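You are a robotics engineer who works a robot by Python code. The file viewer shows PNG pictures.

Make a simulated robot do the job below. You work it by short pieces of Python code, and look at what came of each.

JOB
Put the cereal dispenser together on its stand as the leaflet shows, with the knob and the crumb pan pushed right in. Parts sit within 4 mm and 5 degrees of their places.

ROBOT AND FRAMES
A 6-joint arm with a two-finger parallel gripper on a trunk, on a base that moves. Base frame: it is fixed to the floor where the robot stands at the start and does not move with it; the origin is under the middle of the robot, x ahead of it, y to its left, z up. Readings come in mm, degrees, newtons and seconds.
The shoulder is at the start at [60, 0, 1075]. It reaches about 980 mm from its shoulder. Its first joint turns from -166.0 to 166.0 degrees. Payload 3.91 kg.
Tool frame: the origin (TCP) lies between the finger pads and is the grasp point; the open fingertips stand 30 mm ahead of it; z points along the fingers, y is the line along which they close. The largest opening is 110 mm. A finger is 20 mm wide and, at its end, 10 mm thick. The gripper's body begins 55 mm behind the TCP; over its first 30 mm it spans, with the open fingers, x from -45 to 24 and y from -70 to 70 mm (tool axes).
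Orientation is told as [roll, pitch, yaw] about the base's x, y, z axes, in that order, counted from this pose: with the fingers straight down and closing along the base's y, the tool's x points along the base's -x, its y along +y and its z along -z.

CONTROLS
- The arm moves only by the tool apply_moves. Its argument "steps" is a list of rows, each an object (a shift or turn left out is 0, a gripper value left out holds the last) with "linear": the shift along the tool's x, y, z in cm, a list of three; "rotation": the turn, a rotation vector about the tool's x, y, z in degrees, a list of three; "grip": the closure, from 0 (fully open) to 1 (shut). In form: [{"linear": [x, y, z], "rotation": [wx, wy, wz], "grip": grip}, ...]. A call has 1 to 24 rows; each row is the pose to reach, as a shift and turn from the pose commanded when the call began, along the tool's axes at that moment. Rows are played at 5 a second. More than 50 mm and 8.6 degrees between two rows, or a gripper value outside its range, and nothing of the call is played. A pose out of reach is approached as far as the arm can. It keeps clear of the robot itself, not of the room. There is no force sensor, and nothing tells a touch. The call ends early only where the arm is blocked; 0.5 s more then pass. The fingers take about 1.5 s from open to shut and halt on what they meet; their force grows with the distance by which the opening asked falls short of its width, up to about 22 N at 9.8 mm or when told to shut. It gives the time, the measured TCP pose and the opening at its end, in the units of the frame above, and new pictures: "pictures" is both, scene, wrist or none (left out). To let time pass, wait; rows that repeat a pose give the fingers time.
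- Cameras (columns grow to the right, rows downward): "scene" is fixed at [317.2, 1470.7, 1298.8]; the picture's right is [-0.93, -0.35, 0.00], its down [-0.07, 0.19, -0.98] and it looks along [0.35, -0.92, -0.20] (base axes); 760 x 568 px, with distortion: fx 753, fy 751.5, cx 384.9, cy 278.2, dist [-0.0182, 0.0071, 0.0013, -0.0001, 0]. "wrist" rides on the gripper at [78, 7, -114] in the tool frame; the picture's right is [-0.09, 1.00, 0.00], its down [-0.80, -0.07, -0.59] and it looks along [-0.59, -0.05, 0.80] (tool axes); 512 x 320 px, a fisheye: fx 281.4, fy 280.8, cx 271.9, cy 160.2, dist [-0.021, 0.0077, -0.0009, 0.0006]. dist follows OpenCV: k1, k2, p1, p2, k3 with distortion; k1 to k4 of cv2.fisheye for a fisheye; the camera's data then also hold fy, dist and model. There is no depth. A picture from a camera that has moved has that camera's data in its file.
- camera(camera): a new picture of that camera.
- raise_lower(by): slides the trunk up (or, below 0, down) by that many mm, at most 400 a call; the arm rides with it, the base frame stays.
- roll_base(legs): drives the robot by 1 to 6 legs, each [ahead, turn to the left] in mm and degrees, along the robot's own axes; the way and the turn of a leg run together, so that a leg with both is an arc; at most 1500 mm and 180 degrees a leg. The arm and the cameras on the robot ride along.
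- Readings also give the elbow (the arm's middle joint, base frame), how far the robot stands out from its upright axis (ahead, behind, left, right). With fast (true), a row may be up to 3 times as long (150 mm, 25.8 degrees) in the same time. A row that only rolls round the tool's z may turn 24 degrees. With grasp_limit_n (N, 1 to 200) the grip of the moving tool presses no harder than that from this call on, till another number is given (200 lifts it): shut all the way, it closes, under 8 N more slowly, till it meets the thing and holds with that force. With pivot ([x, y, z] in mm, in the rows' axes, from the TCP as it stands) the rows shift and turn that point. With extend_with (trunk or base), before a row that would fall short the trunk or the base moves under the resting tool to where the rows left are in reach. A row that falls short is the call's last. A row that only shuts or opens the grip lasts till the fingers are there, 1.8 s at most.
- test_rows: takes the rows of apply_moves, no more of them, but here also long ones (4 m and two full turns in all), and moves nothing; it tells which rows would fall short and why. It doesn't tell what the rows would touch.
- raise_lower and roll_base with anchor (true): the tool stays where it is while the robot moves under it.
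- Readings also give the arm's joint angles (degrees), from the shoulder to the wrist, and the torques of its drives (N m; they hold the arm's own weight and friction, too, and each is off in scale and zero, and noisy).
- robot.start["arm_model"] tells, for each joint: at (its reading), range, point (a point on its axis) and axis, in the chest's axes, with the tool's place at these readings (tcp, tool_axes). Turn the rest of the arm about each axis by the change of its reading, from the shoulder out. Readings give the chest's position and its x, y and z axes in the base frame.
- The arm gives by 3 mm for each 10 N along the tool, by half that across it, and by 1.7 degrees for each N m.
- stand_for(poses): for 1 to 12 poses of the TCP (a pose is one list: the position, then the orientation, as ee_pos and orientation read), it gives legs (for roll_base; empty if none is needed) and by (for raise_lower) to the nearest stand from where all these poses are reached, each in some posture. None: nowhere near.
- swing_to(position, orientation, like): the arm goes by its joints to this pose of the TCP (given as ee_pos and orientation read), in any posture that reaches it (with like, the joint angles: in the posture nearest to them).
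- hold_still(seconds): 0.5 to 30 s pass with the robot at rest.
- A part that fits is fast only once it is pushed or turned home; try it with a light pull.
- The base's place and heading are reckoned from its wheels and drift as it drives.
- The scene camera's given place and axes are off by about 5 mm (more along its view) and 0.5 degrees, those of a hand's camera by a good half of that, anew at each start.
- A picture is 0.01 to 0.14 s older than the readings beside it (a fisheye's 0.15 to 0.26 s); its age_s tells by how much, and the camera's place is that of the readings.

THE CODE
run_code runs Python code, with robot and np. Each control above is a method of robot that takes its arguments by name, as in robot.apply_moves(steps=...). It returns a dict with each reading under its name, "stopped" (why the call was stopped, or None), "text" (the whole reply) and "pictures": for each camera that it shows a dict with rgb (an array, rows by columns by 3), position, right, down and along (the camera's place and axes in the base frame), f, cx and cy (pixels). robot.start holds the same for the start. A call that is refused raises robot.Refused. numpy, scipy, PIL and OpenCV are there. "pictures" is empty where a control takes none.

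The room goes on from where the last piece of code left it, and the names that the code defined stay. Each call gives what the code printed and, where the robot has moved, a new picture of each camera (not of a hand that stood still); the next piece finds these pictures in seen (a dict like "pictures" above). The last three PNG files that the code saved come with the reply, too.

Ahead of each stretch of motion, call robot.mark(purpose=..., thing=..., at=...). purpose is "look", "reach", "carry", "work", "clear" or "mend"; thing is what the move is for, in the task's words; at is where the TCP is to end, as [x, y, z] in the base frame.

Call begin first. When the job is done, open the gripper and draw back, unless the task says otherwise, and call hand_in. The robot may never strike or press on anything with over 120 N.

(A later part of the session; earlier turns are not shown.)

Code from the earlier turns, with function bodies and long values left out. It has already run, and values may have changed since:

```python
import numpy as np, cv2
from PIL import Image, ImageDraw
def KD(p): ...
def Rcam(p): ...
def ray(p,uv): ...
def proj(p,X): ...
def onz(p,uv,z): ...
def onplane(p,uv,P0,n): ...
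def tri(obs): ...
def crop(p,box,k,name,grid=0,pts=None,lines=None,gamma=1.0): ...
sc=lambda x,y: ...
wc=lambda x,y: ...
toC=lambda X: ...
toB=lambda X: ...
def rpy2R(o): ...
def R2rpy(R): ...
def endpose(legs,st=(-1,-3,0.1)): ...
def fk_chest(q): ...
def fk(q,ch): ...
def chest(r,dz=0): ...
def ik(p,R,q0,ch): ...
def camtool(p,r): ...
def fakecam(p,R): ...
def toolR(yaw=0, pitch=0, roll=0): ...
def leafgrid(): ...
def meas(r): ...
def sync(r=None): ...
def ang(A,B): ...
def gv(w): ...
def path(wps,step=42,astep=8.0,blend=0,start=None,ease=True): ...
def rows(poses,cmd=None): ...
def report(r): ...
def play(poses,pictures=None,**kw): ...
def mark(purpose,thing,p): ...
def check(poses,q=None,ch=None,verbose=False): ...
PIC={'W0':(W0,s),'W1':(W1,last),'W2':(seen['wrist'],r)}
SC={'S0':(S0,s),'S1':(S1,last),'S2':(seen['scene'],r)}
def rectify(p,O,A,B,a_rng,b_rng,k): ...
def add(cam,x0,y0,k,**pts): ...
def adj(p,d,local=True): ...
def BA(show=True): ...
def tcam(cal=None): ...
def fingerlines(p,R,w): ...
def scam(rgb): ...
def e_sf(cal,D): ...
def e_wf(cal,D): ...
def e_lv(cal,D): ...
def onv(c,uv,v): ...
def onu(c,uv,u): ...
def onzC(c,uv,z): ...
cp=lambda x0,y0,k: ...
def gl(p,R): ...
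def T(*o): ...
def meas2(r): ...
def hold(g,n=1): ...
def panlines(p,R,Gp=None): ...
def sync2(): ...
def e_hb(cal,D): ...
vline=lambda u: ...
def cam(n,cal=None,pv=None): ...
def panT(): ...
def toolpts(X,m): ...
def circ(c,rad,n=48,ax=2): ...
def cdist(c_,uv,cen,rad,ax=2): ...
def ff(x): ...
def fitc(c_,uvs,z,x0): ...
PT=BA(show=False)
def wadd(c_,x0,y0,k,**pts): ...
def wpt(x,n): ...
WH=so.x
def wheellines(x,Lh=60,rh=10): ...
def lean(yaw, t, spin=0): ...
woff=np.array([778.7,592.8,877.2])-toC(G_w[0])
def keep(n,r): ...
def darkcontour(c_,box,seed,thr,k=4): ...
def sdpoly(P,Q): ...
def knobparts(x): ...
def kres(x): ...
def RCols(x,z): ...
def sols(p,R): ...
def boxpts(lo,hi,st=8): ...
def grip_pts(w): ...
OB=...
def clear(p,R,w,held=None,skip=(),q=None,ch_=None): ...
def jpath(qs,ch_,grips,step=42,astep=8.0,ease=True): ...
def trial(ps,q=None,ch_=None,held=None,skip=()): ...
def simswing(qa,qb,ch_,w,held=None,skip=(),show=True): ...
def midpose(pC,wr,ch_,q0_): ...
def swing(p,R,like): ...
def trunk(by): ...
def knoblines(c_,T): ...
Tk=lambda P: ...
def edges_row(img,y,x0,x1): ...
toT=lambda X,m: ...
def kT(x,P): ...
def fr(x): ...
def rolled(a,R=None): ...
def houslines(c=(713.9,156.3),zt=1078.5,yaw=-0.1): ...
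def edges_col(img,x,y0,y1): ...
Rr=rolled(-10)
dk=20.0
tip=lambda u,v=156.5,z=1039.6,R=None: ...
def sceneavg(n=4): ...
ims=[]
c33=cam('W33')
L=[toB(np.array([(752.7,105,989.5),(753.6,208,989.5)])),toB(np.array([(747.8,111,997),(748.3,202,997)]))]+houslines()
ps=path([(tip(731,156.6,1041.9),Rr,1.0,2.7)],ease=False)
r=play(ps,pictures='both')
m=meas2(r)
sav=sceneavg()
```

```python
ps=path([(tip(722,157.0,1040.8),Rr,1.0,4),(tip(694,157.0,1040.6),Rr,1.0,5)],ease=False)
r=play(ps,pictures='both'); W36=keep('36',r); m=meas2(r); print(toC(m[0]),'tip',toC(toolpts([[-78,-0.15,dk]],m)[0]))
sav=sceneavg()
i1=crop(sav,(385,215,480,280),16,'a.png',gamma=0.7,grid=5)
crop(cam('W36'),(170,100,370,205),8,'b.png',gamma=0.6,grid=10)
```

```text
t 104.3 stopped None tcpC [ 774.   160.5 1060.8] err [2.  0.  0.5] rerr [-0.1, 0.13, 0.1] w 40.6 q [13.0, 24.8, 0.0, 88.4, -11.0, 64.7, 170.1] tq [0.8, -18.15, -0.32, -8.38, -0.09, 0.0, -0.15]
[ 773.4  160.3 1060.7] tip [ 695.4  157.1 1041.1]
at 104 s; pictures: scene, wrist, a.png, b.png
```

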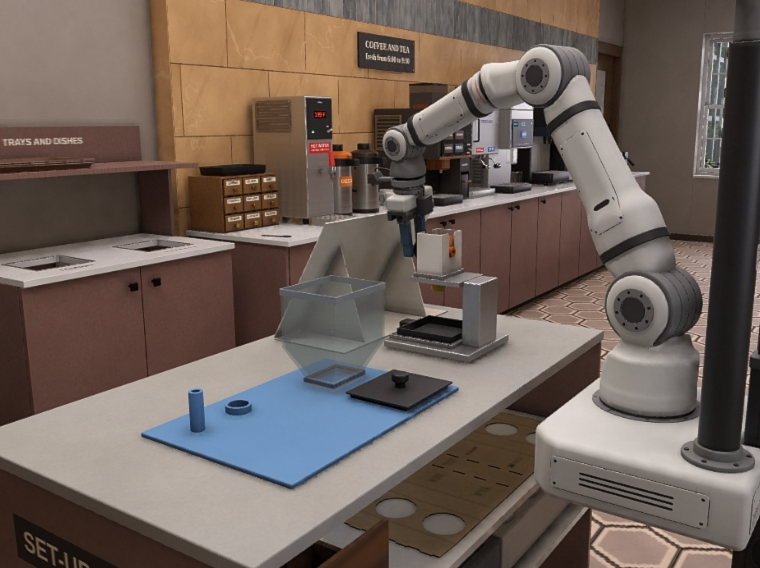

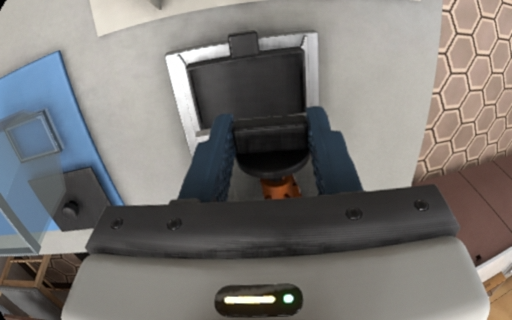

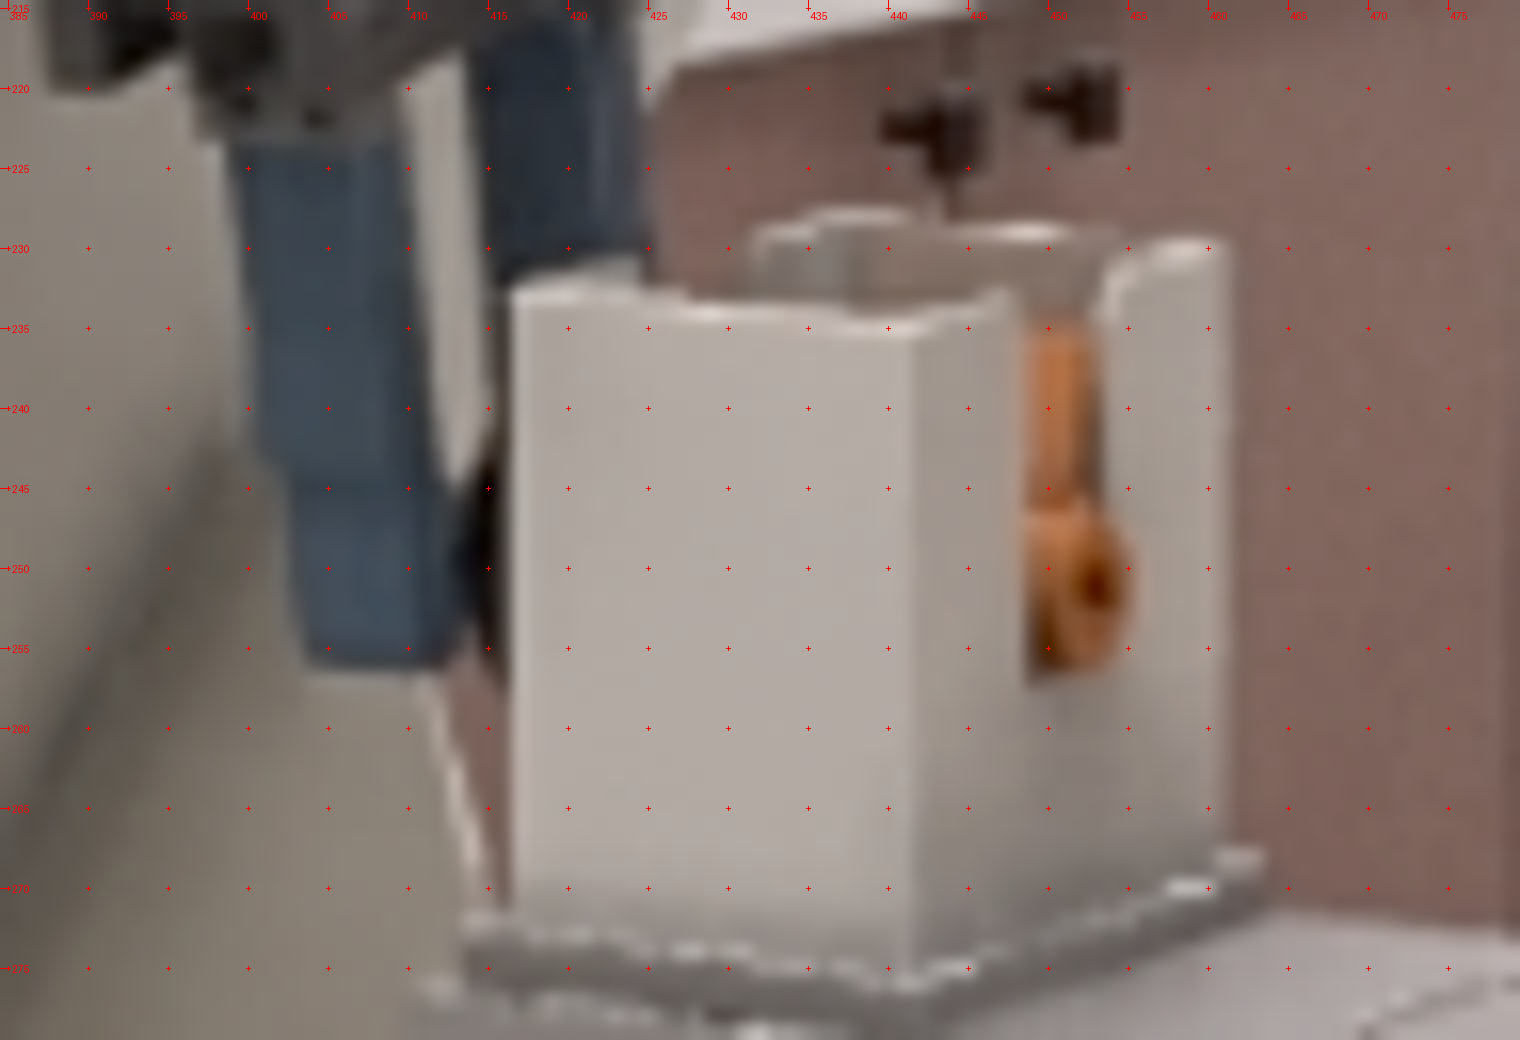

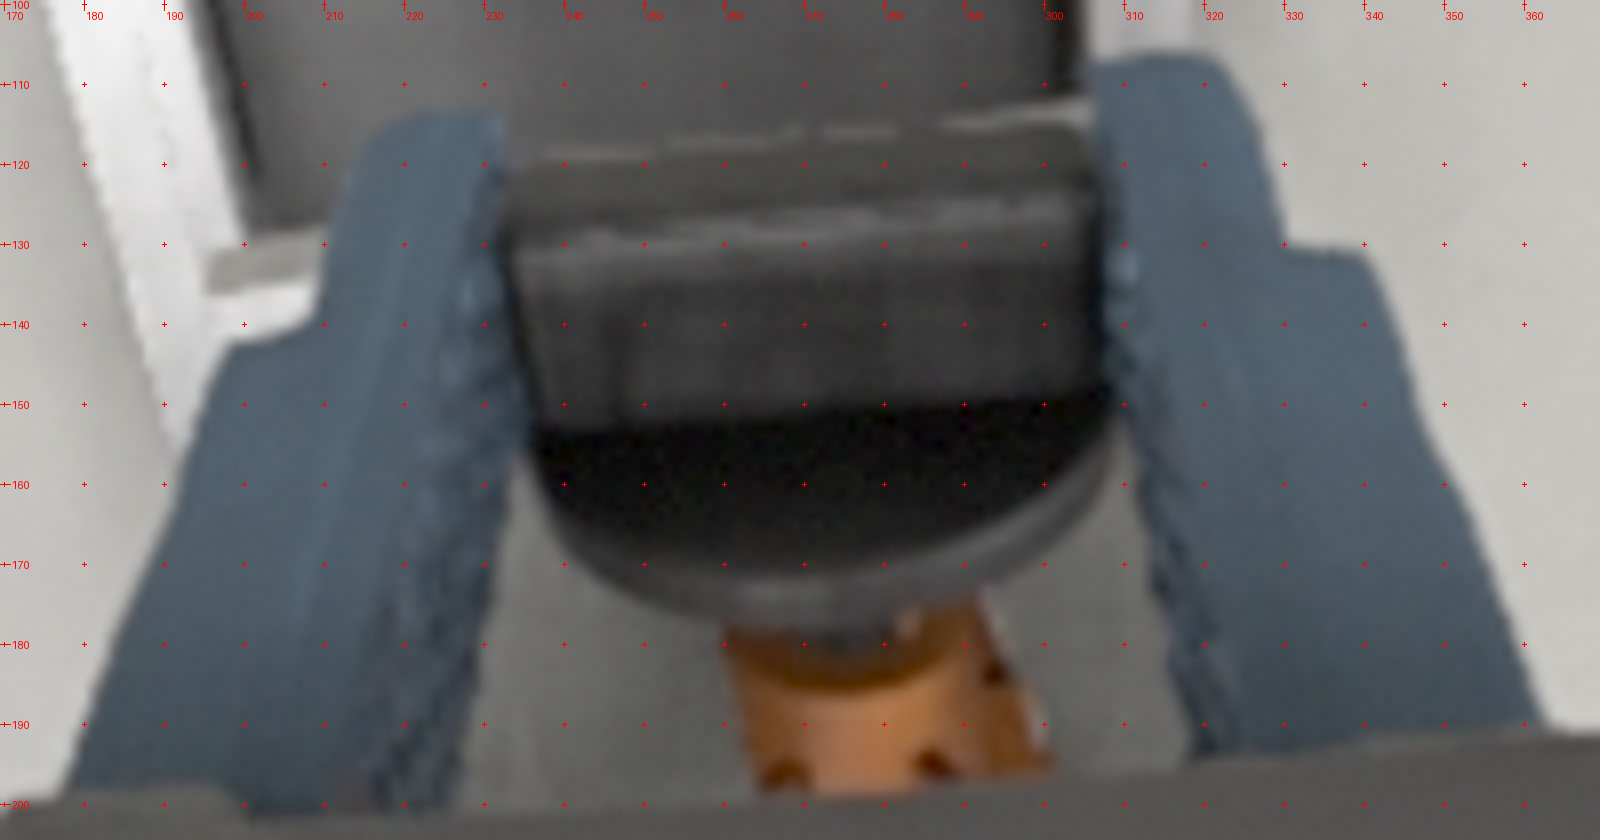

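```python
Href=sav['rgb'].astype(float)
def vedge(img,x0,x1,ys):
    out=[]
    for y in ys:
        g=img[y-1:y+2,x0:x1].astype(float).mean((0,2)); d=np.abs(np.diff(g)); k=np.argmax(d); w=d[max(k-1,0):k+2]; out.append(x0+max(k-1,0)+.5+(w*np.arange(len(w))).sum()/w.sum())
    return np.round(out,2)
def push(u,n,v=157.0,z=1040.4,R=None,st=3):
    global r,sav
    R=Rr if R is None else R
    ps=path([(tip(u,v,z,R),R,1.0,st)],ease=False)
    r=play(ps,pictures='both'); keep(n,r); m=meas2(r); print(toC(m[0]),'tip',toC(toolpts([[-78,-0.15,dk]],m)[0]))
    sav=sceneavg(); print('housing rear edge',vedge(sav['rgb'],458,466,[234,245,262]).tolist(),'was',vedge(Href,458,466,[234,245,262]).tolist(),'column',vedge(sav['rgb'],493,501,[285,300]).tolist(),vedge(Href,493,501,[285,300]).tolist())
    crop(sav,(395,215,480,280),14,'a.png',gamma=0.7,grid=5)
    crop(cam('W'+n),(190,100,350,205),7,'b.png',gamma=0.6,grid=10)
push(682,'37')
```

```text
t 105.6 stopped None tcpC [ 761.2  159.4 1059.7] err [ 1.2 -1.1 -0.4] rerr [-0.1, 0.23, 0.1] w 40.6 q [13.5, 23.3, 0.0, 90.8, -11.0, 63.9, 169.8] tq [0.66, -18.21, -0.02, -7.98, -0.18, -0.05, -0.1]
[ 762.   159.  1059.5] tip [ 683.9  155.8 1040. ]
housing rear edge [461.28, 461.34, 461.17] was [461.17, 461.1, 461.06] column [497.52, 496.68] [497.31, 496.62]
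at 106 s; pictures: scene, wrist, a.png, b.png
```

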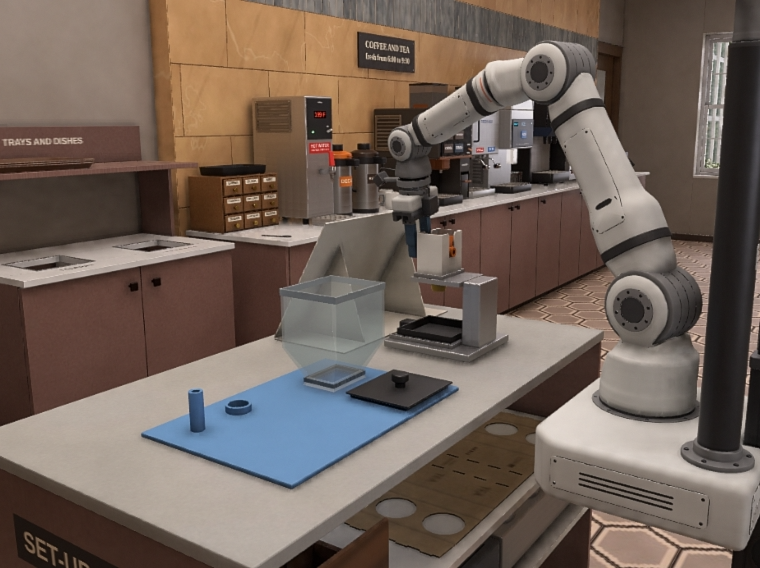

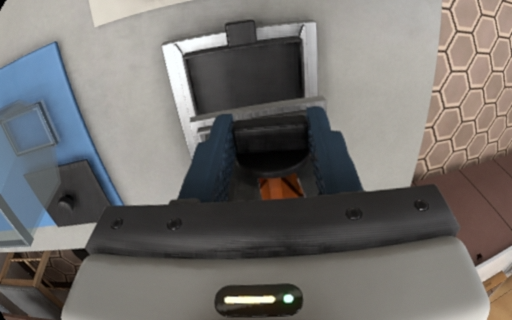

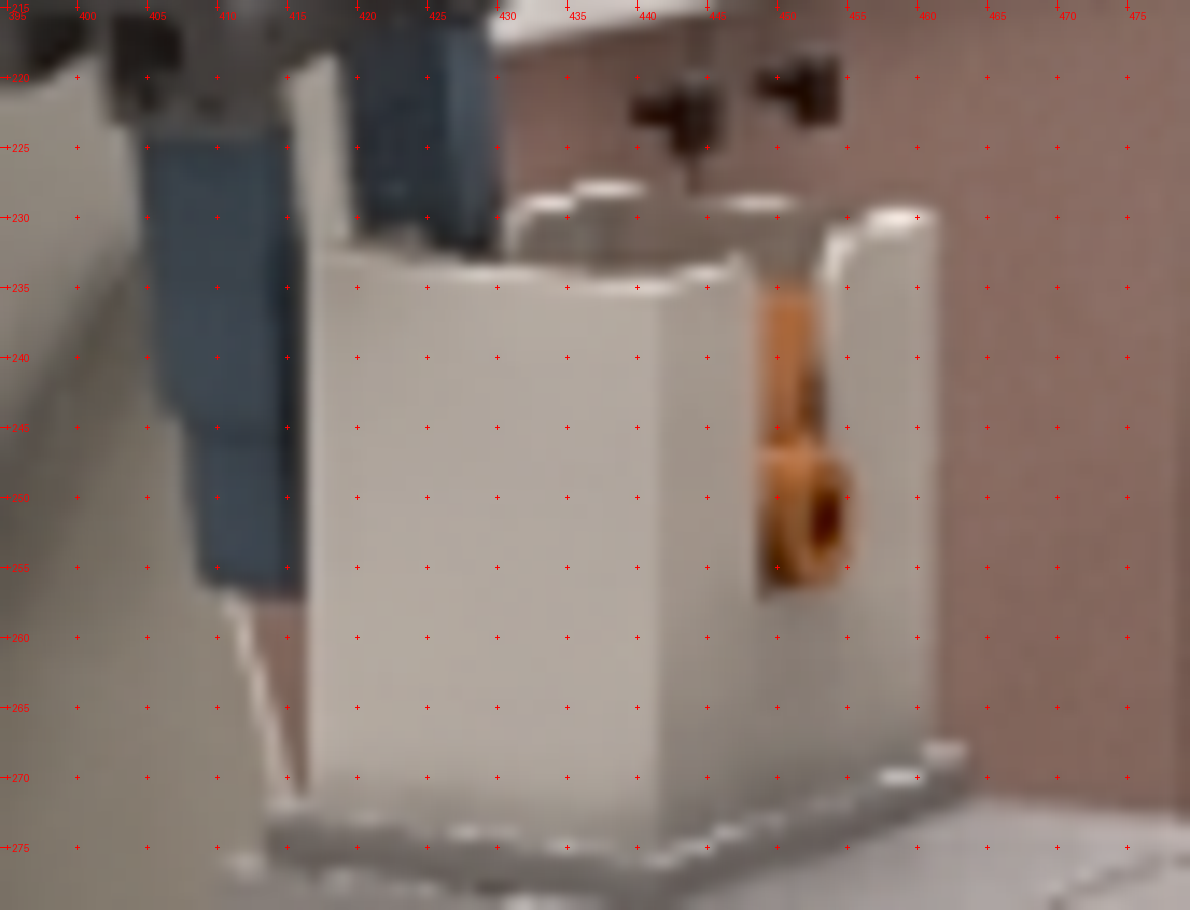

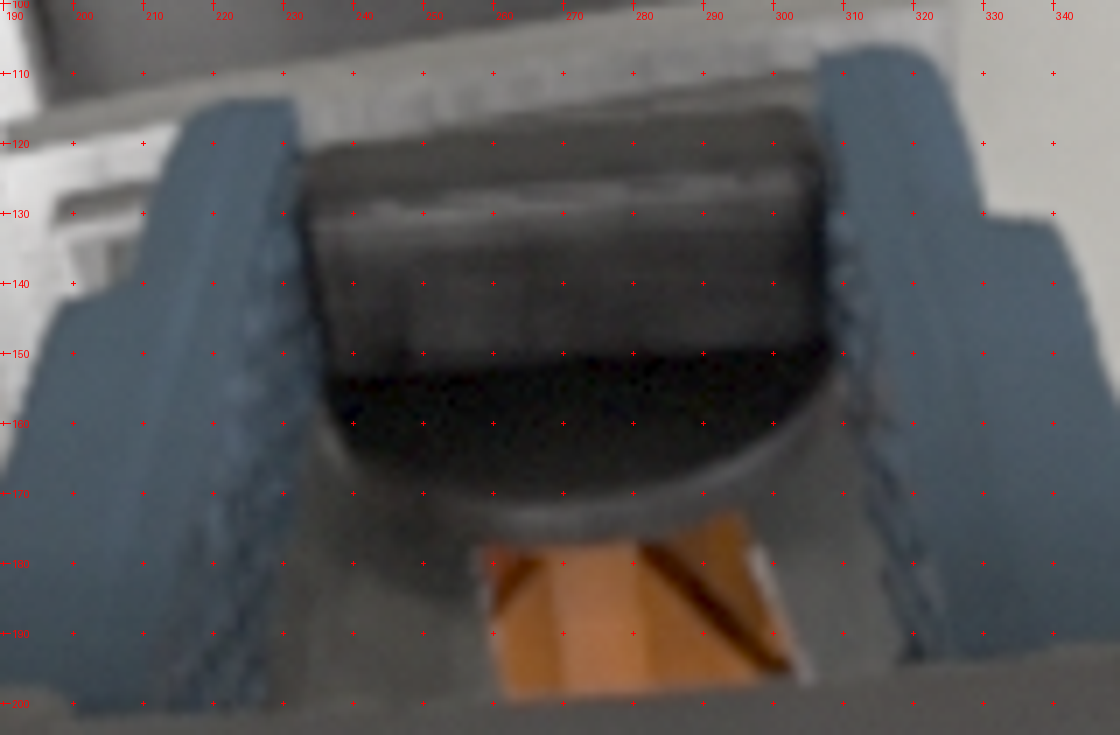

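```python
push(678,'38',v=157.5,z=1040.6,st=2)
```

```text
t 106.4 stopped None tcpC [ 759.9  158.9 1059.8] err [ 3.9 -2.  -0.5] rerr [-0.3, -0.36, 0.2] w 40.6 q [13.5, 22.6, 0.0, 91.6, -11.0, 63.2, 169.9] tq [1.2, -17.67, -0.23, -5.86, -0.01, 1.09, -0.08]
[ 759.7  159.1 1060.6] tip [ 681.9  155.7 1040.4]
housing rear edge [462.6, 461.89, 461.34] was [461.17, 461.1, 461.06] column [497.37, 496.65] [497.31, 496.62]
at 106 s; pictures: scene, wrist, a.png, b.png
```

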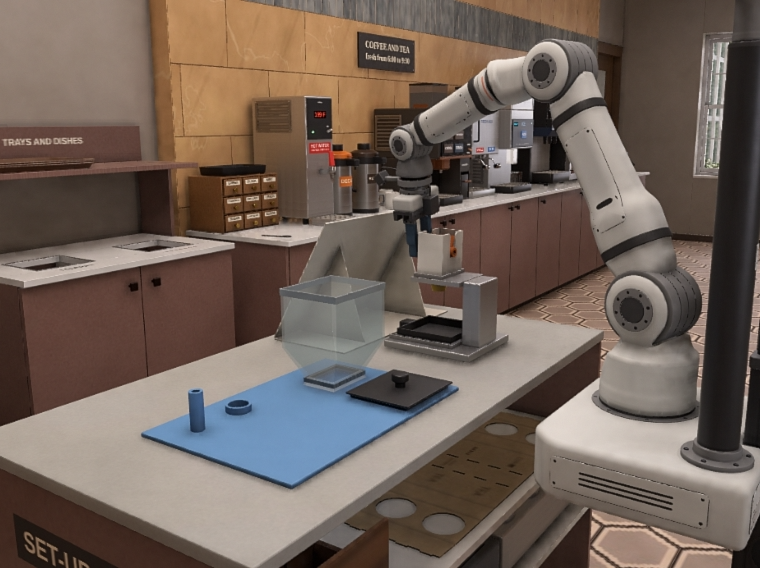

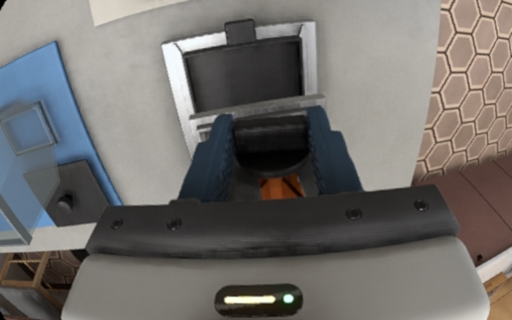

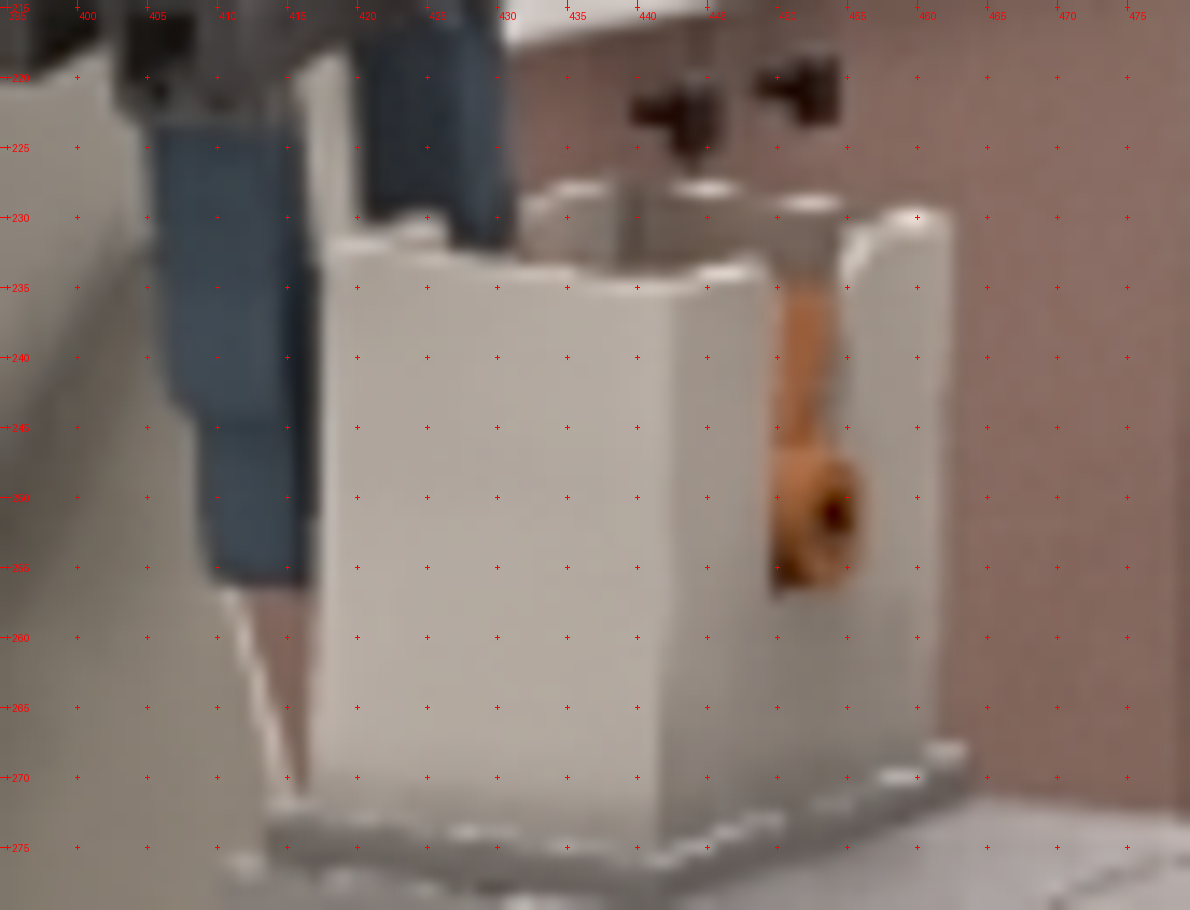

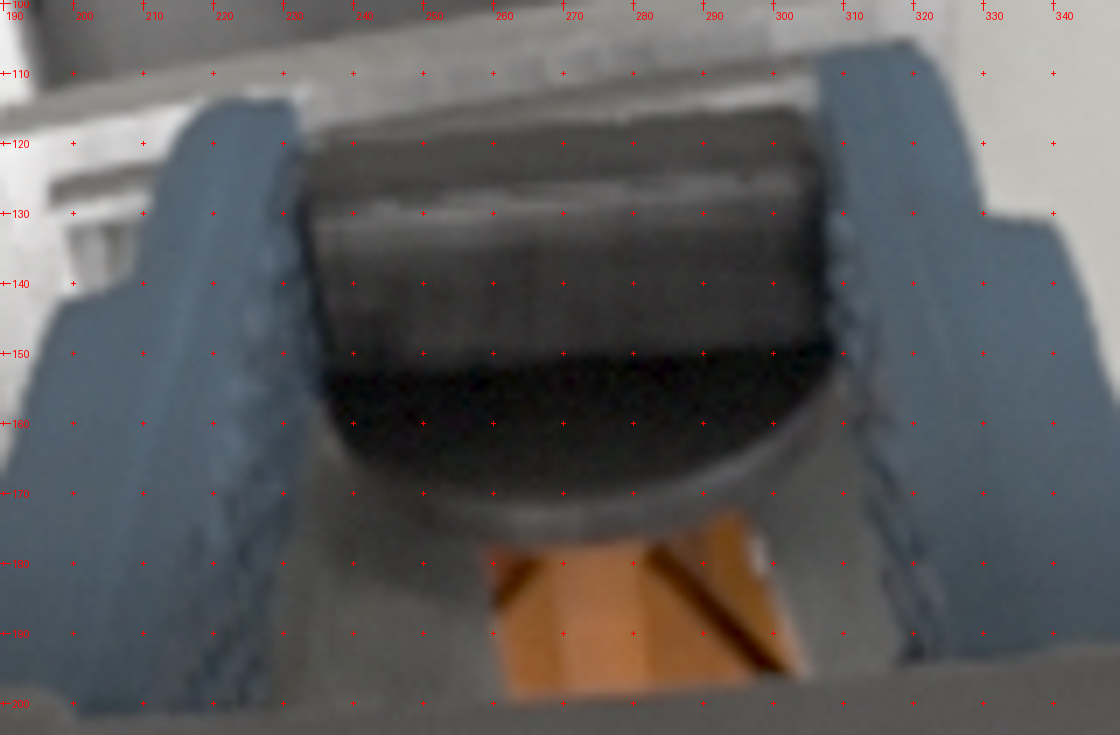

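```python
tc=tcam()
f7=cp(190,100,7); f8=cp(170,100,8)
for nm,uv in (('38 root R',f7(648,549)),('38 root L',f7(545,560)),('37 root R',f7(641,545)),('36 root R',f8(917,756)),('36 root L',f8(805,768)),('36 hub face top',f8(845,693))):
    print(nm,onplane(tc,uv,[0,0,dk-9.5],[0,0,1]))
print('36 shaft entry',onplane(tc,f8(850,656),[0,0,dk-4.5],[0,0,1]),'disc rim top',onplane(tc,f8(830,628),[0,0,dk-21.2],[0,0,1]))
for n in('36','37','38'): print(n,toC(meas2(PIC['W'+n][1])[0]))
ims=[]
for n,box in(('S32',(360,200,410,235)),('S33',(378,228,428,263)),('S34',(382,228,432,263)),('S35',(384,228,434,263))):
    p,rr=SC[n]; mm=meas2(rr); t=np.linspace(0,2*np.pi,25)
    L=[toolpts(np.c_[0*t+x_,rad*np.cos(t),21.3+rad*np.sin(t)],mm) for x_,rad in((-15,21.2),(-19,8))]
    ims.append(np.array(crop(scam(p['rgb']),box,16,'a.png',gamma=0.4,lines=L if n=='S34' else None)))
Image.fromarray(np.vstack([np.hstack(ims[:2]),np.hstack(ims[2:])])).save('a.png')
crop(sav,(180,380,215,440),14,'b.png',lines=[circ([777.5,770,z],10) for z in(847,909,913)])
```

```text
38 root R [-25.2   4.5  10.5]
38 root L [-25.6  -4.1  10.5]
37 root R [-24.7   4.   10.5]
36 root R [-38.1   4.9  10.5]
36 root L [-38.6  -3.7  10.5]
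36 hub face top [-31.2  -0.   10.5]
36 shaft entry [-31.9   0.3  15.5] disc rim top [-14.9   0.3  -1.2]
36 [ 773.4  160.3 1060.7]
37 [ 762.   159.  1059.5]
38 [ 759.7  159.1 1060.6]
at 106 s; pictures: a.png, b.png
```

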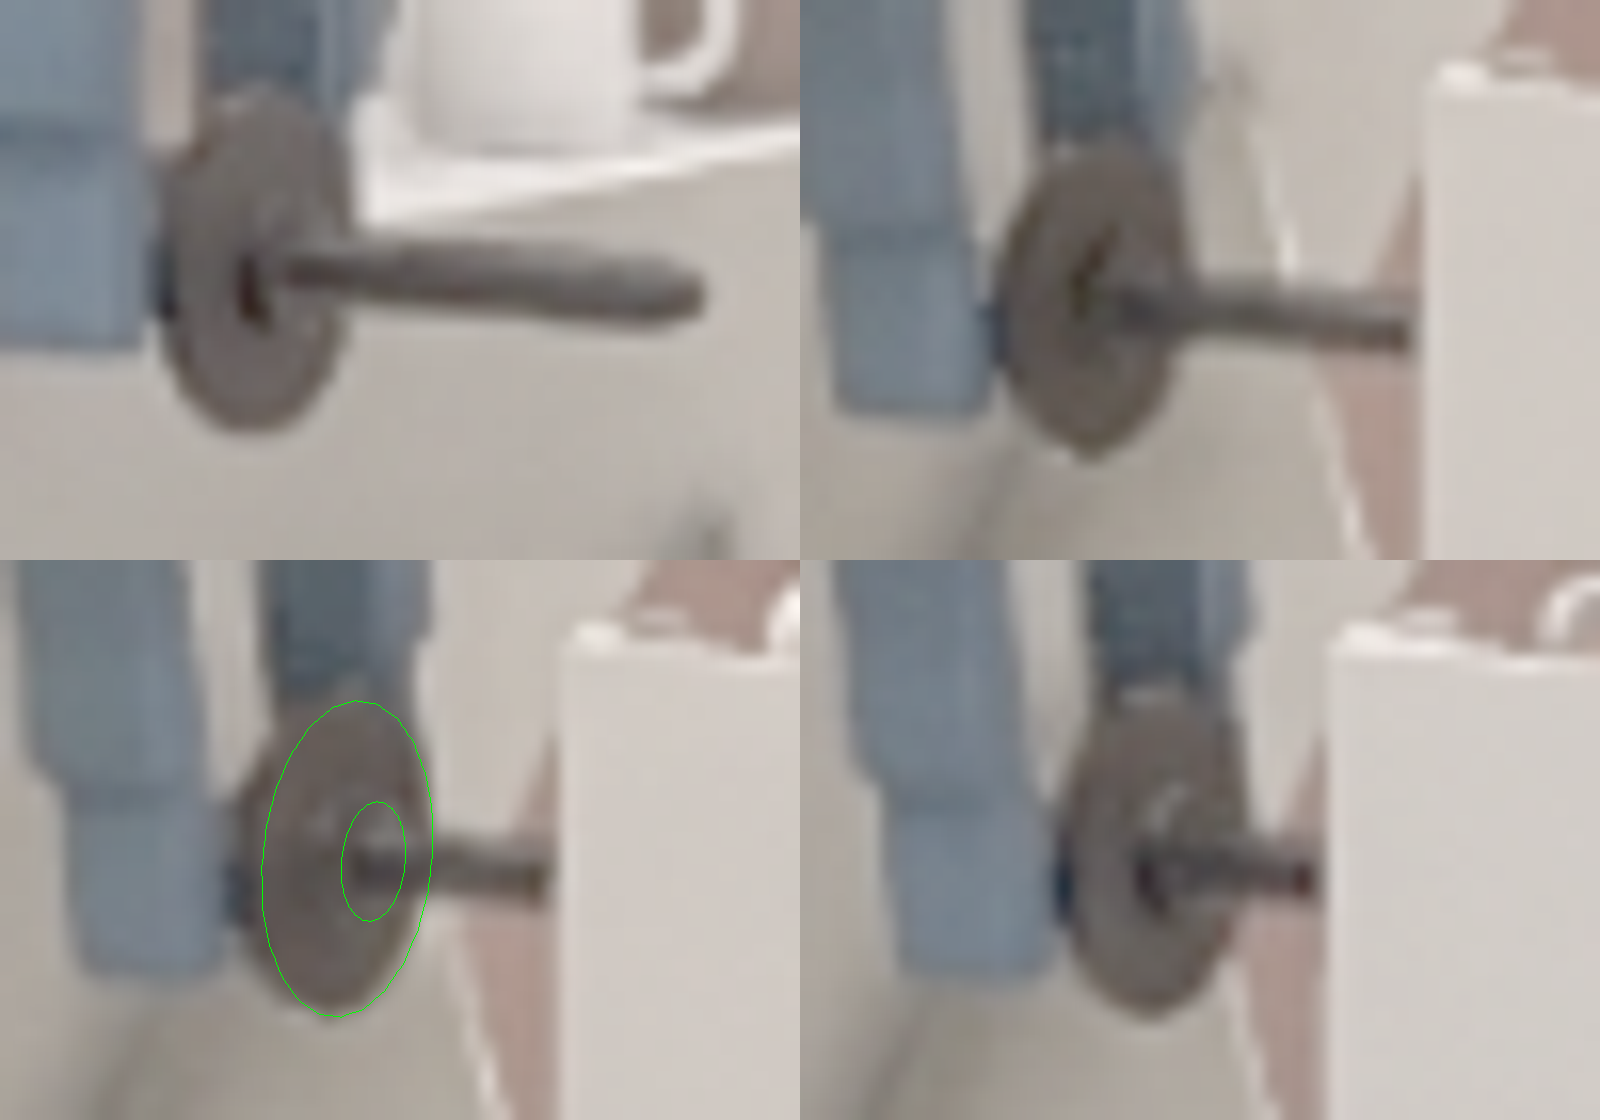

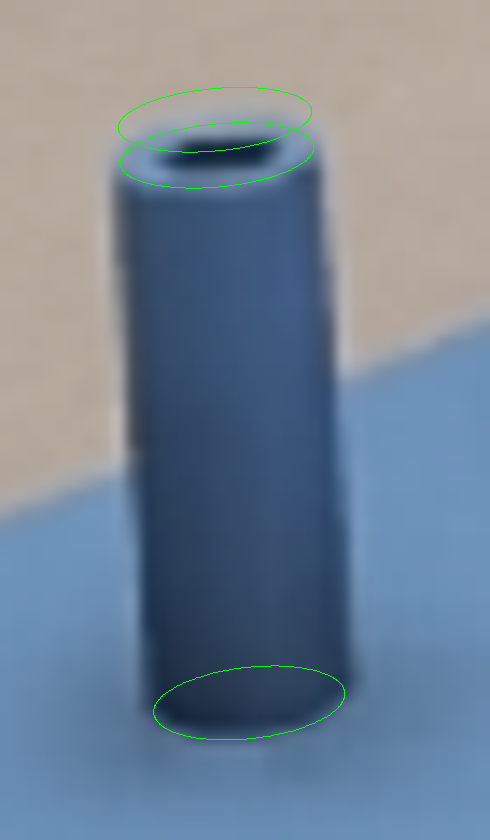

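```python
R5=rolled(-5); R0r=rolled(0.2)
ps=[(tip(682,157.5,1040.4),Rr,1.0),(tip(683,157.5,1040.4,R5),R5,1.0),(tip(683,157.3,1040.4,R0r),R0r,1.0)]; ps+=ps[-1:]
r=play(ps,pictures='both'); keep('39',r); m=meas2(r); print(toC(m[0]),'tip',toC(toolpts([[-78,-0.15,dk]],m)[0]))
sav=sceneavg(); print('housing rear edge',vedge(sav['rgb'],458,466,[234,245,262]).tolist(),'was',vedge(Href,458,466,[234,245,262]).tolist())
crop(sav,(395,215,480,280),14,'a.png',gamma=0.7,grid=5)
crop(cam('W39'),(190,100,350,205),7,'b.png',gamma=0.6,grid=10)
```

```text
t 107.5 stopped None tcpC [ 764.3  157.5 1060.3] err [ 3.3  0.3 -0.1] rerr [-0.3, -0.0, 0.2] w 40.6 q [17.3, 24.9, 0.0, 87.7, 0.0, 67.4, 161.3] tq [0.28, -18.58, -0.4, -7.7, 0.0, -0.12, -0.11]
[ 764.3  157.6 1060.1] tip [ 686.3  157.8 1040. ]
housing rear edge [461.18, 461.1, 461.11] was [461.17, 461.1, 461.06]
at 108 s; pictures: scene, wrist, a.png, b.png
```

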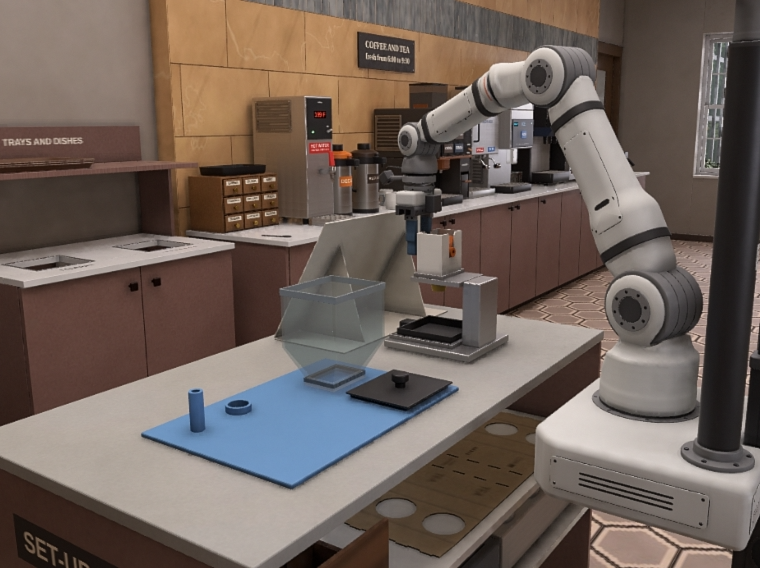

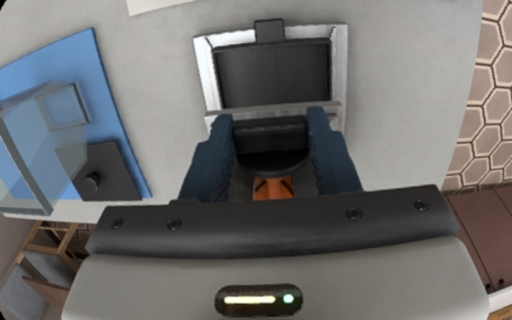

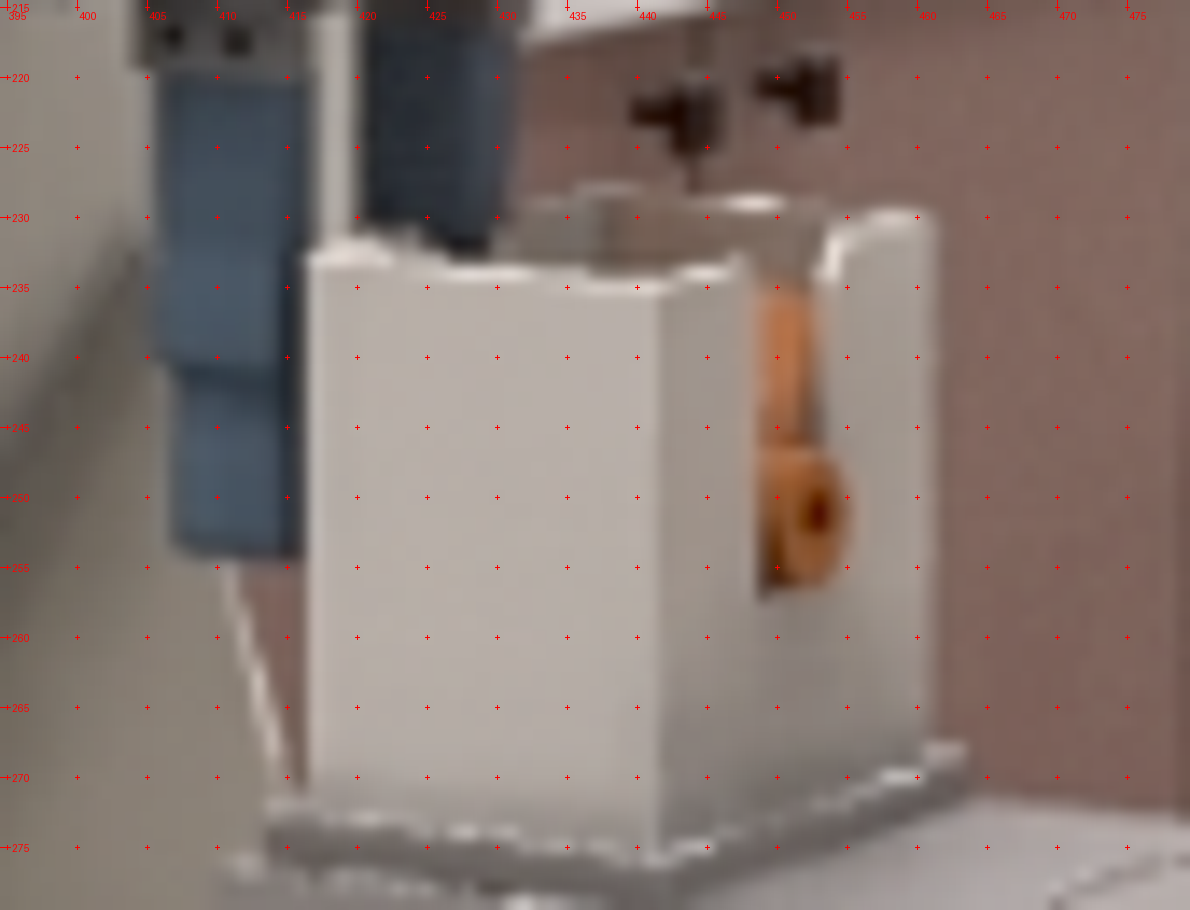

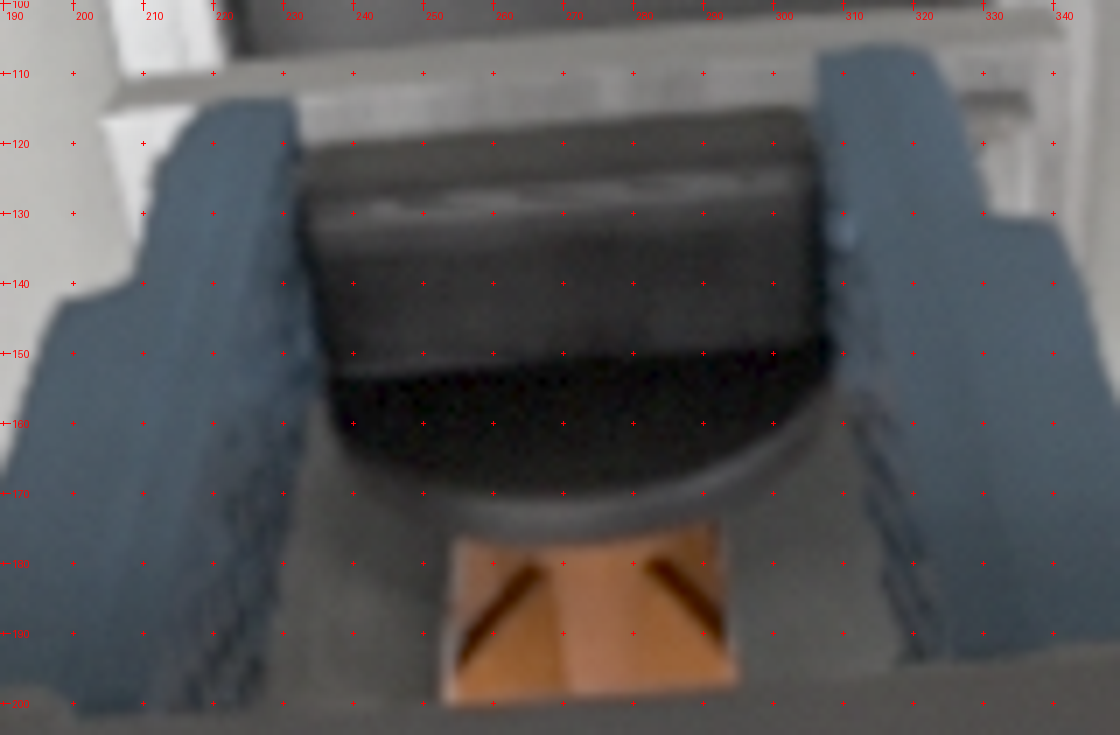

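```python
import inspect
sav=sceneavg()
crop(sav,(395,205,495,285),10,'a.png',gamma=0.7,grid=10)
crop(sav,(250,180,560,420),3,'b.png',gamma=0.7,grid=20)
crop(cam('W39'),(150,60,390,230),5,'c.png',gamma=0.6,grid=10)
print(OB); print(dk, R0r, Rr)
print({k:np.round(toC(v),1).tolist() for k,v in PT.items() if k.startswith(('hp','lid'))})
```

```text
{'counter': ([450, -110, 0], [1045, 1000, 847]), 'hopper': ([678, 411, 846], [797, 554, 1022]), 'lid': ([547, 398, 846], [671, 542, 884]), 'standtop': ([600, 105, 980], [754, 210, 998]), 'housing': ([685, 114, 990], [744, 199, 1079]), 'standbase': ([596, 66, 840], [805, 247, 880]), 'column': ([600, 118, 840], [640, 198, 990]), 'knob': ([755, 747, 846], [800, 792, 936])}
20.0 [[ 1.  -0.2  0. ]
 [-0.2 -1.   0. ]
 [-0.  -0.  -1. ]] [[ 1.  -0.2 -0. ]
 [-0.2 -1.  -0.2]
 [ 0.   0.2 -1. ]]
{'hp_fl': [797.0, 553.1, 1021.7], 'hp_fr': [796.5, 411.8, 1021.7], 'hp_nl': [678.0, 553.9, 1021.8], 'hp_nr': [677.9, 412.0, 1021.8], 'lid_fl': [670.1, 542.0, 858.1], 'lid_fr': [669.2, 398.4, 858.5], 'lid_nr': [546.8, 400.2, 858.4], 'lidk': [608.6, 470.4, 882.3]}
at 108 s; pictures: a.png, b.png, c.png
```

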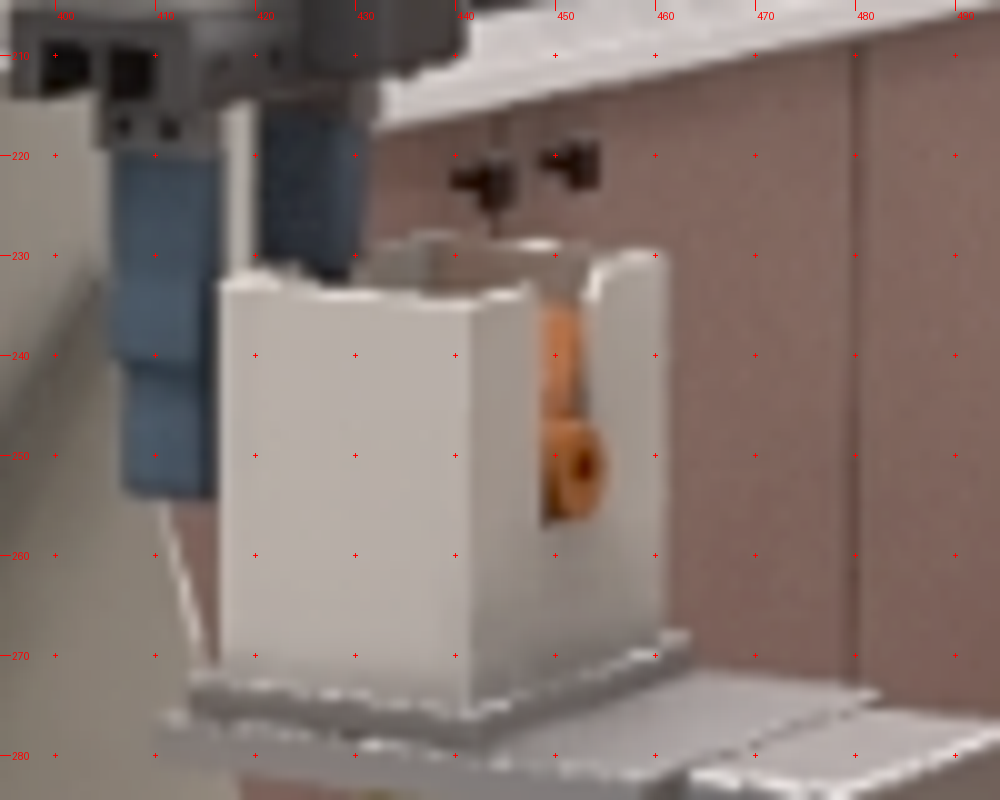

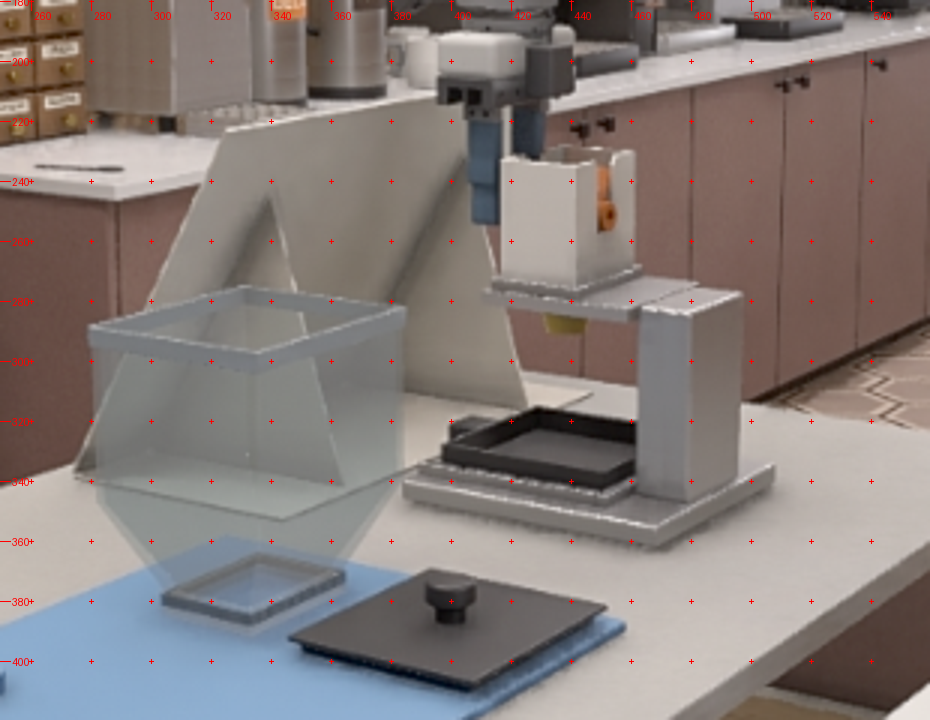

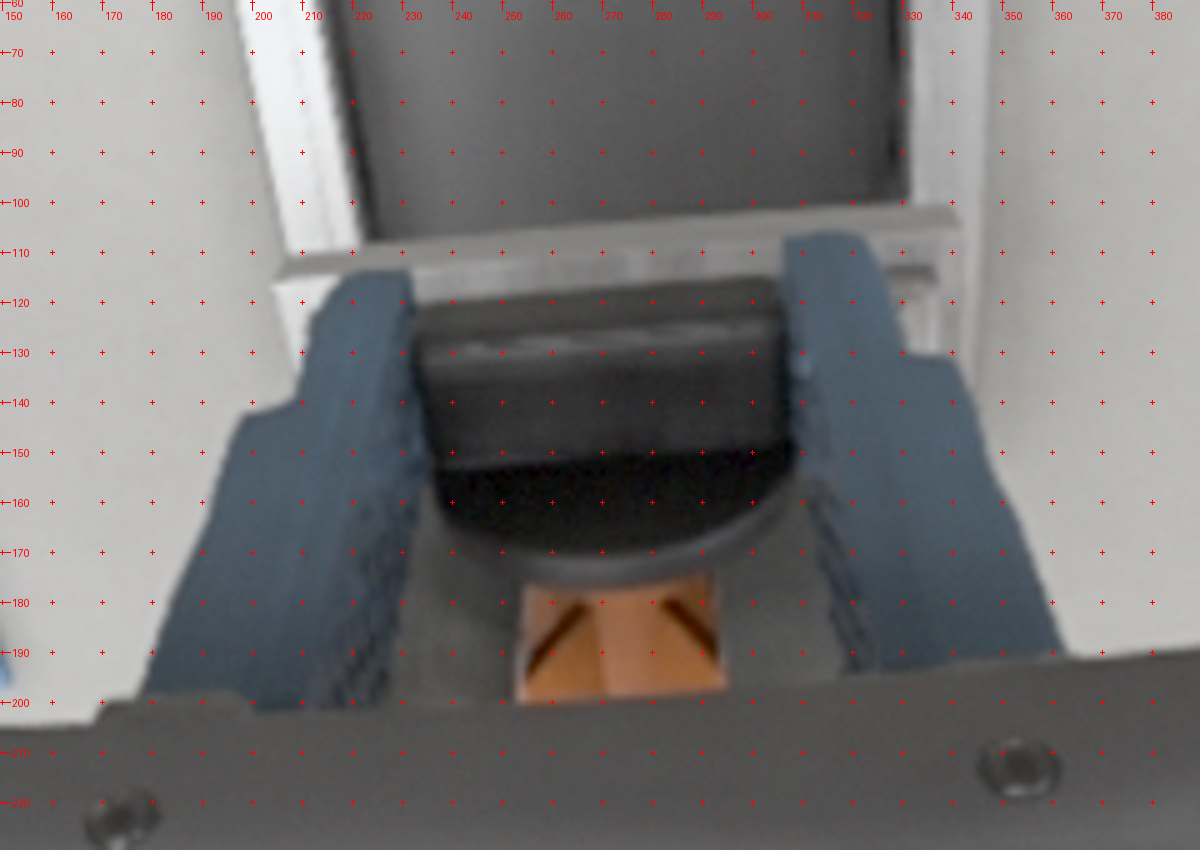

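```python
mark('work','knob',tip(681,157.3,1040.4,R0r))
push(681,'40',v=157.3,z=1040.4,R=R0r,st=2)
```

```text
t 108.4 stopped None tcpC [ 761.2  155.4 1059.5] err [ 2.2 -1.8 -0.9] rerr [-0.4, -0.1, 0.2] w 40.6 q [17.3, 24.6, 0.0, 88.2, 0.0, 67.2, 161.3] tq [0.88, -18.0, -0.21, -7.91, 0.06, 0.06, -0.12]
[ 761.6  156.6 1059.7] tip [ 683.7  156.8 1039.5]
housing rear edge [461.16, 461.13, 461.17] was [461.17, 461.1, 461.06] column [497.28, 496.59] [497.31, 496.62]
at 108 s; pictures: scene, wrist, a.png, b.png
```

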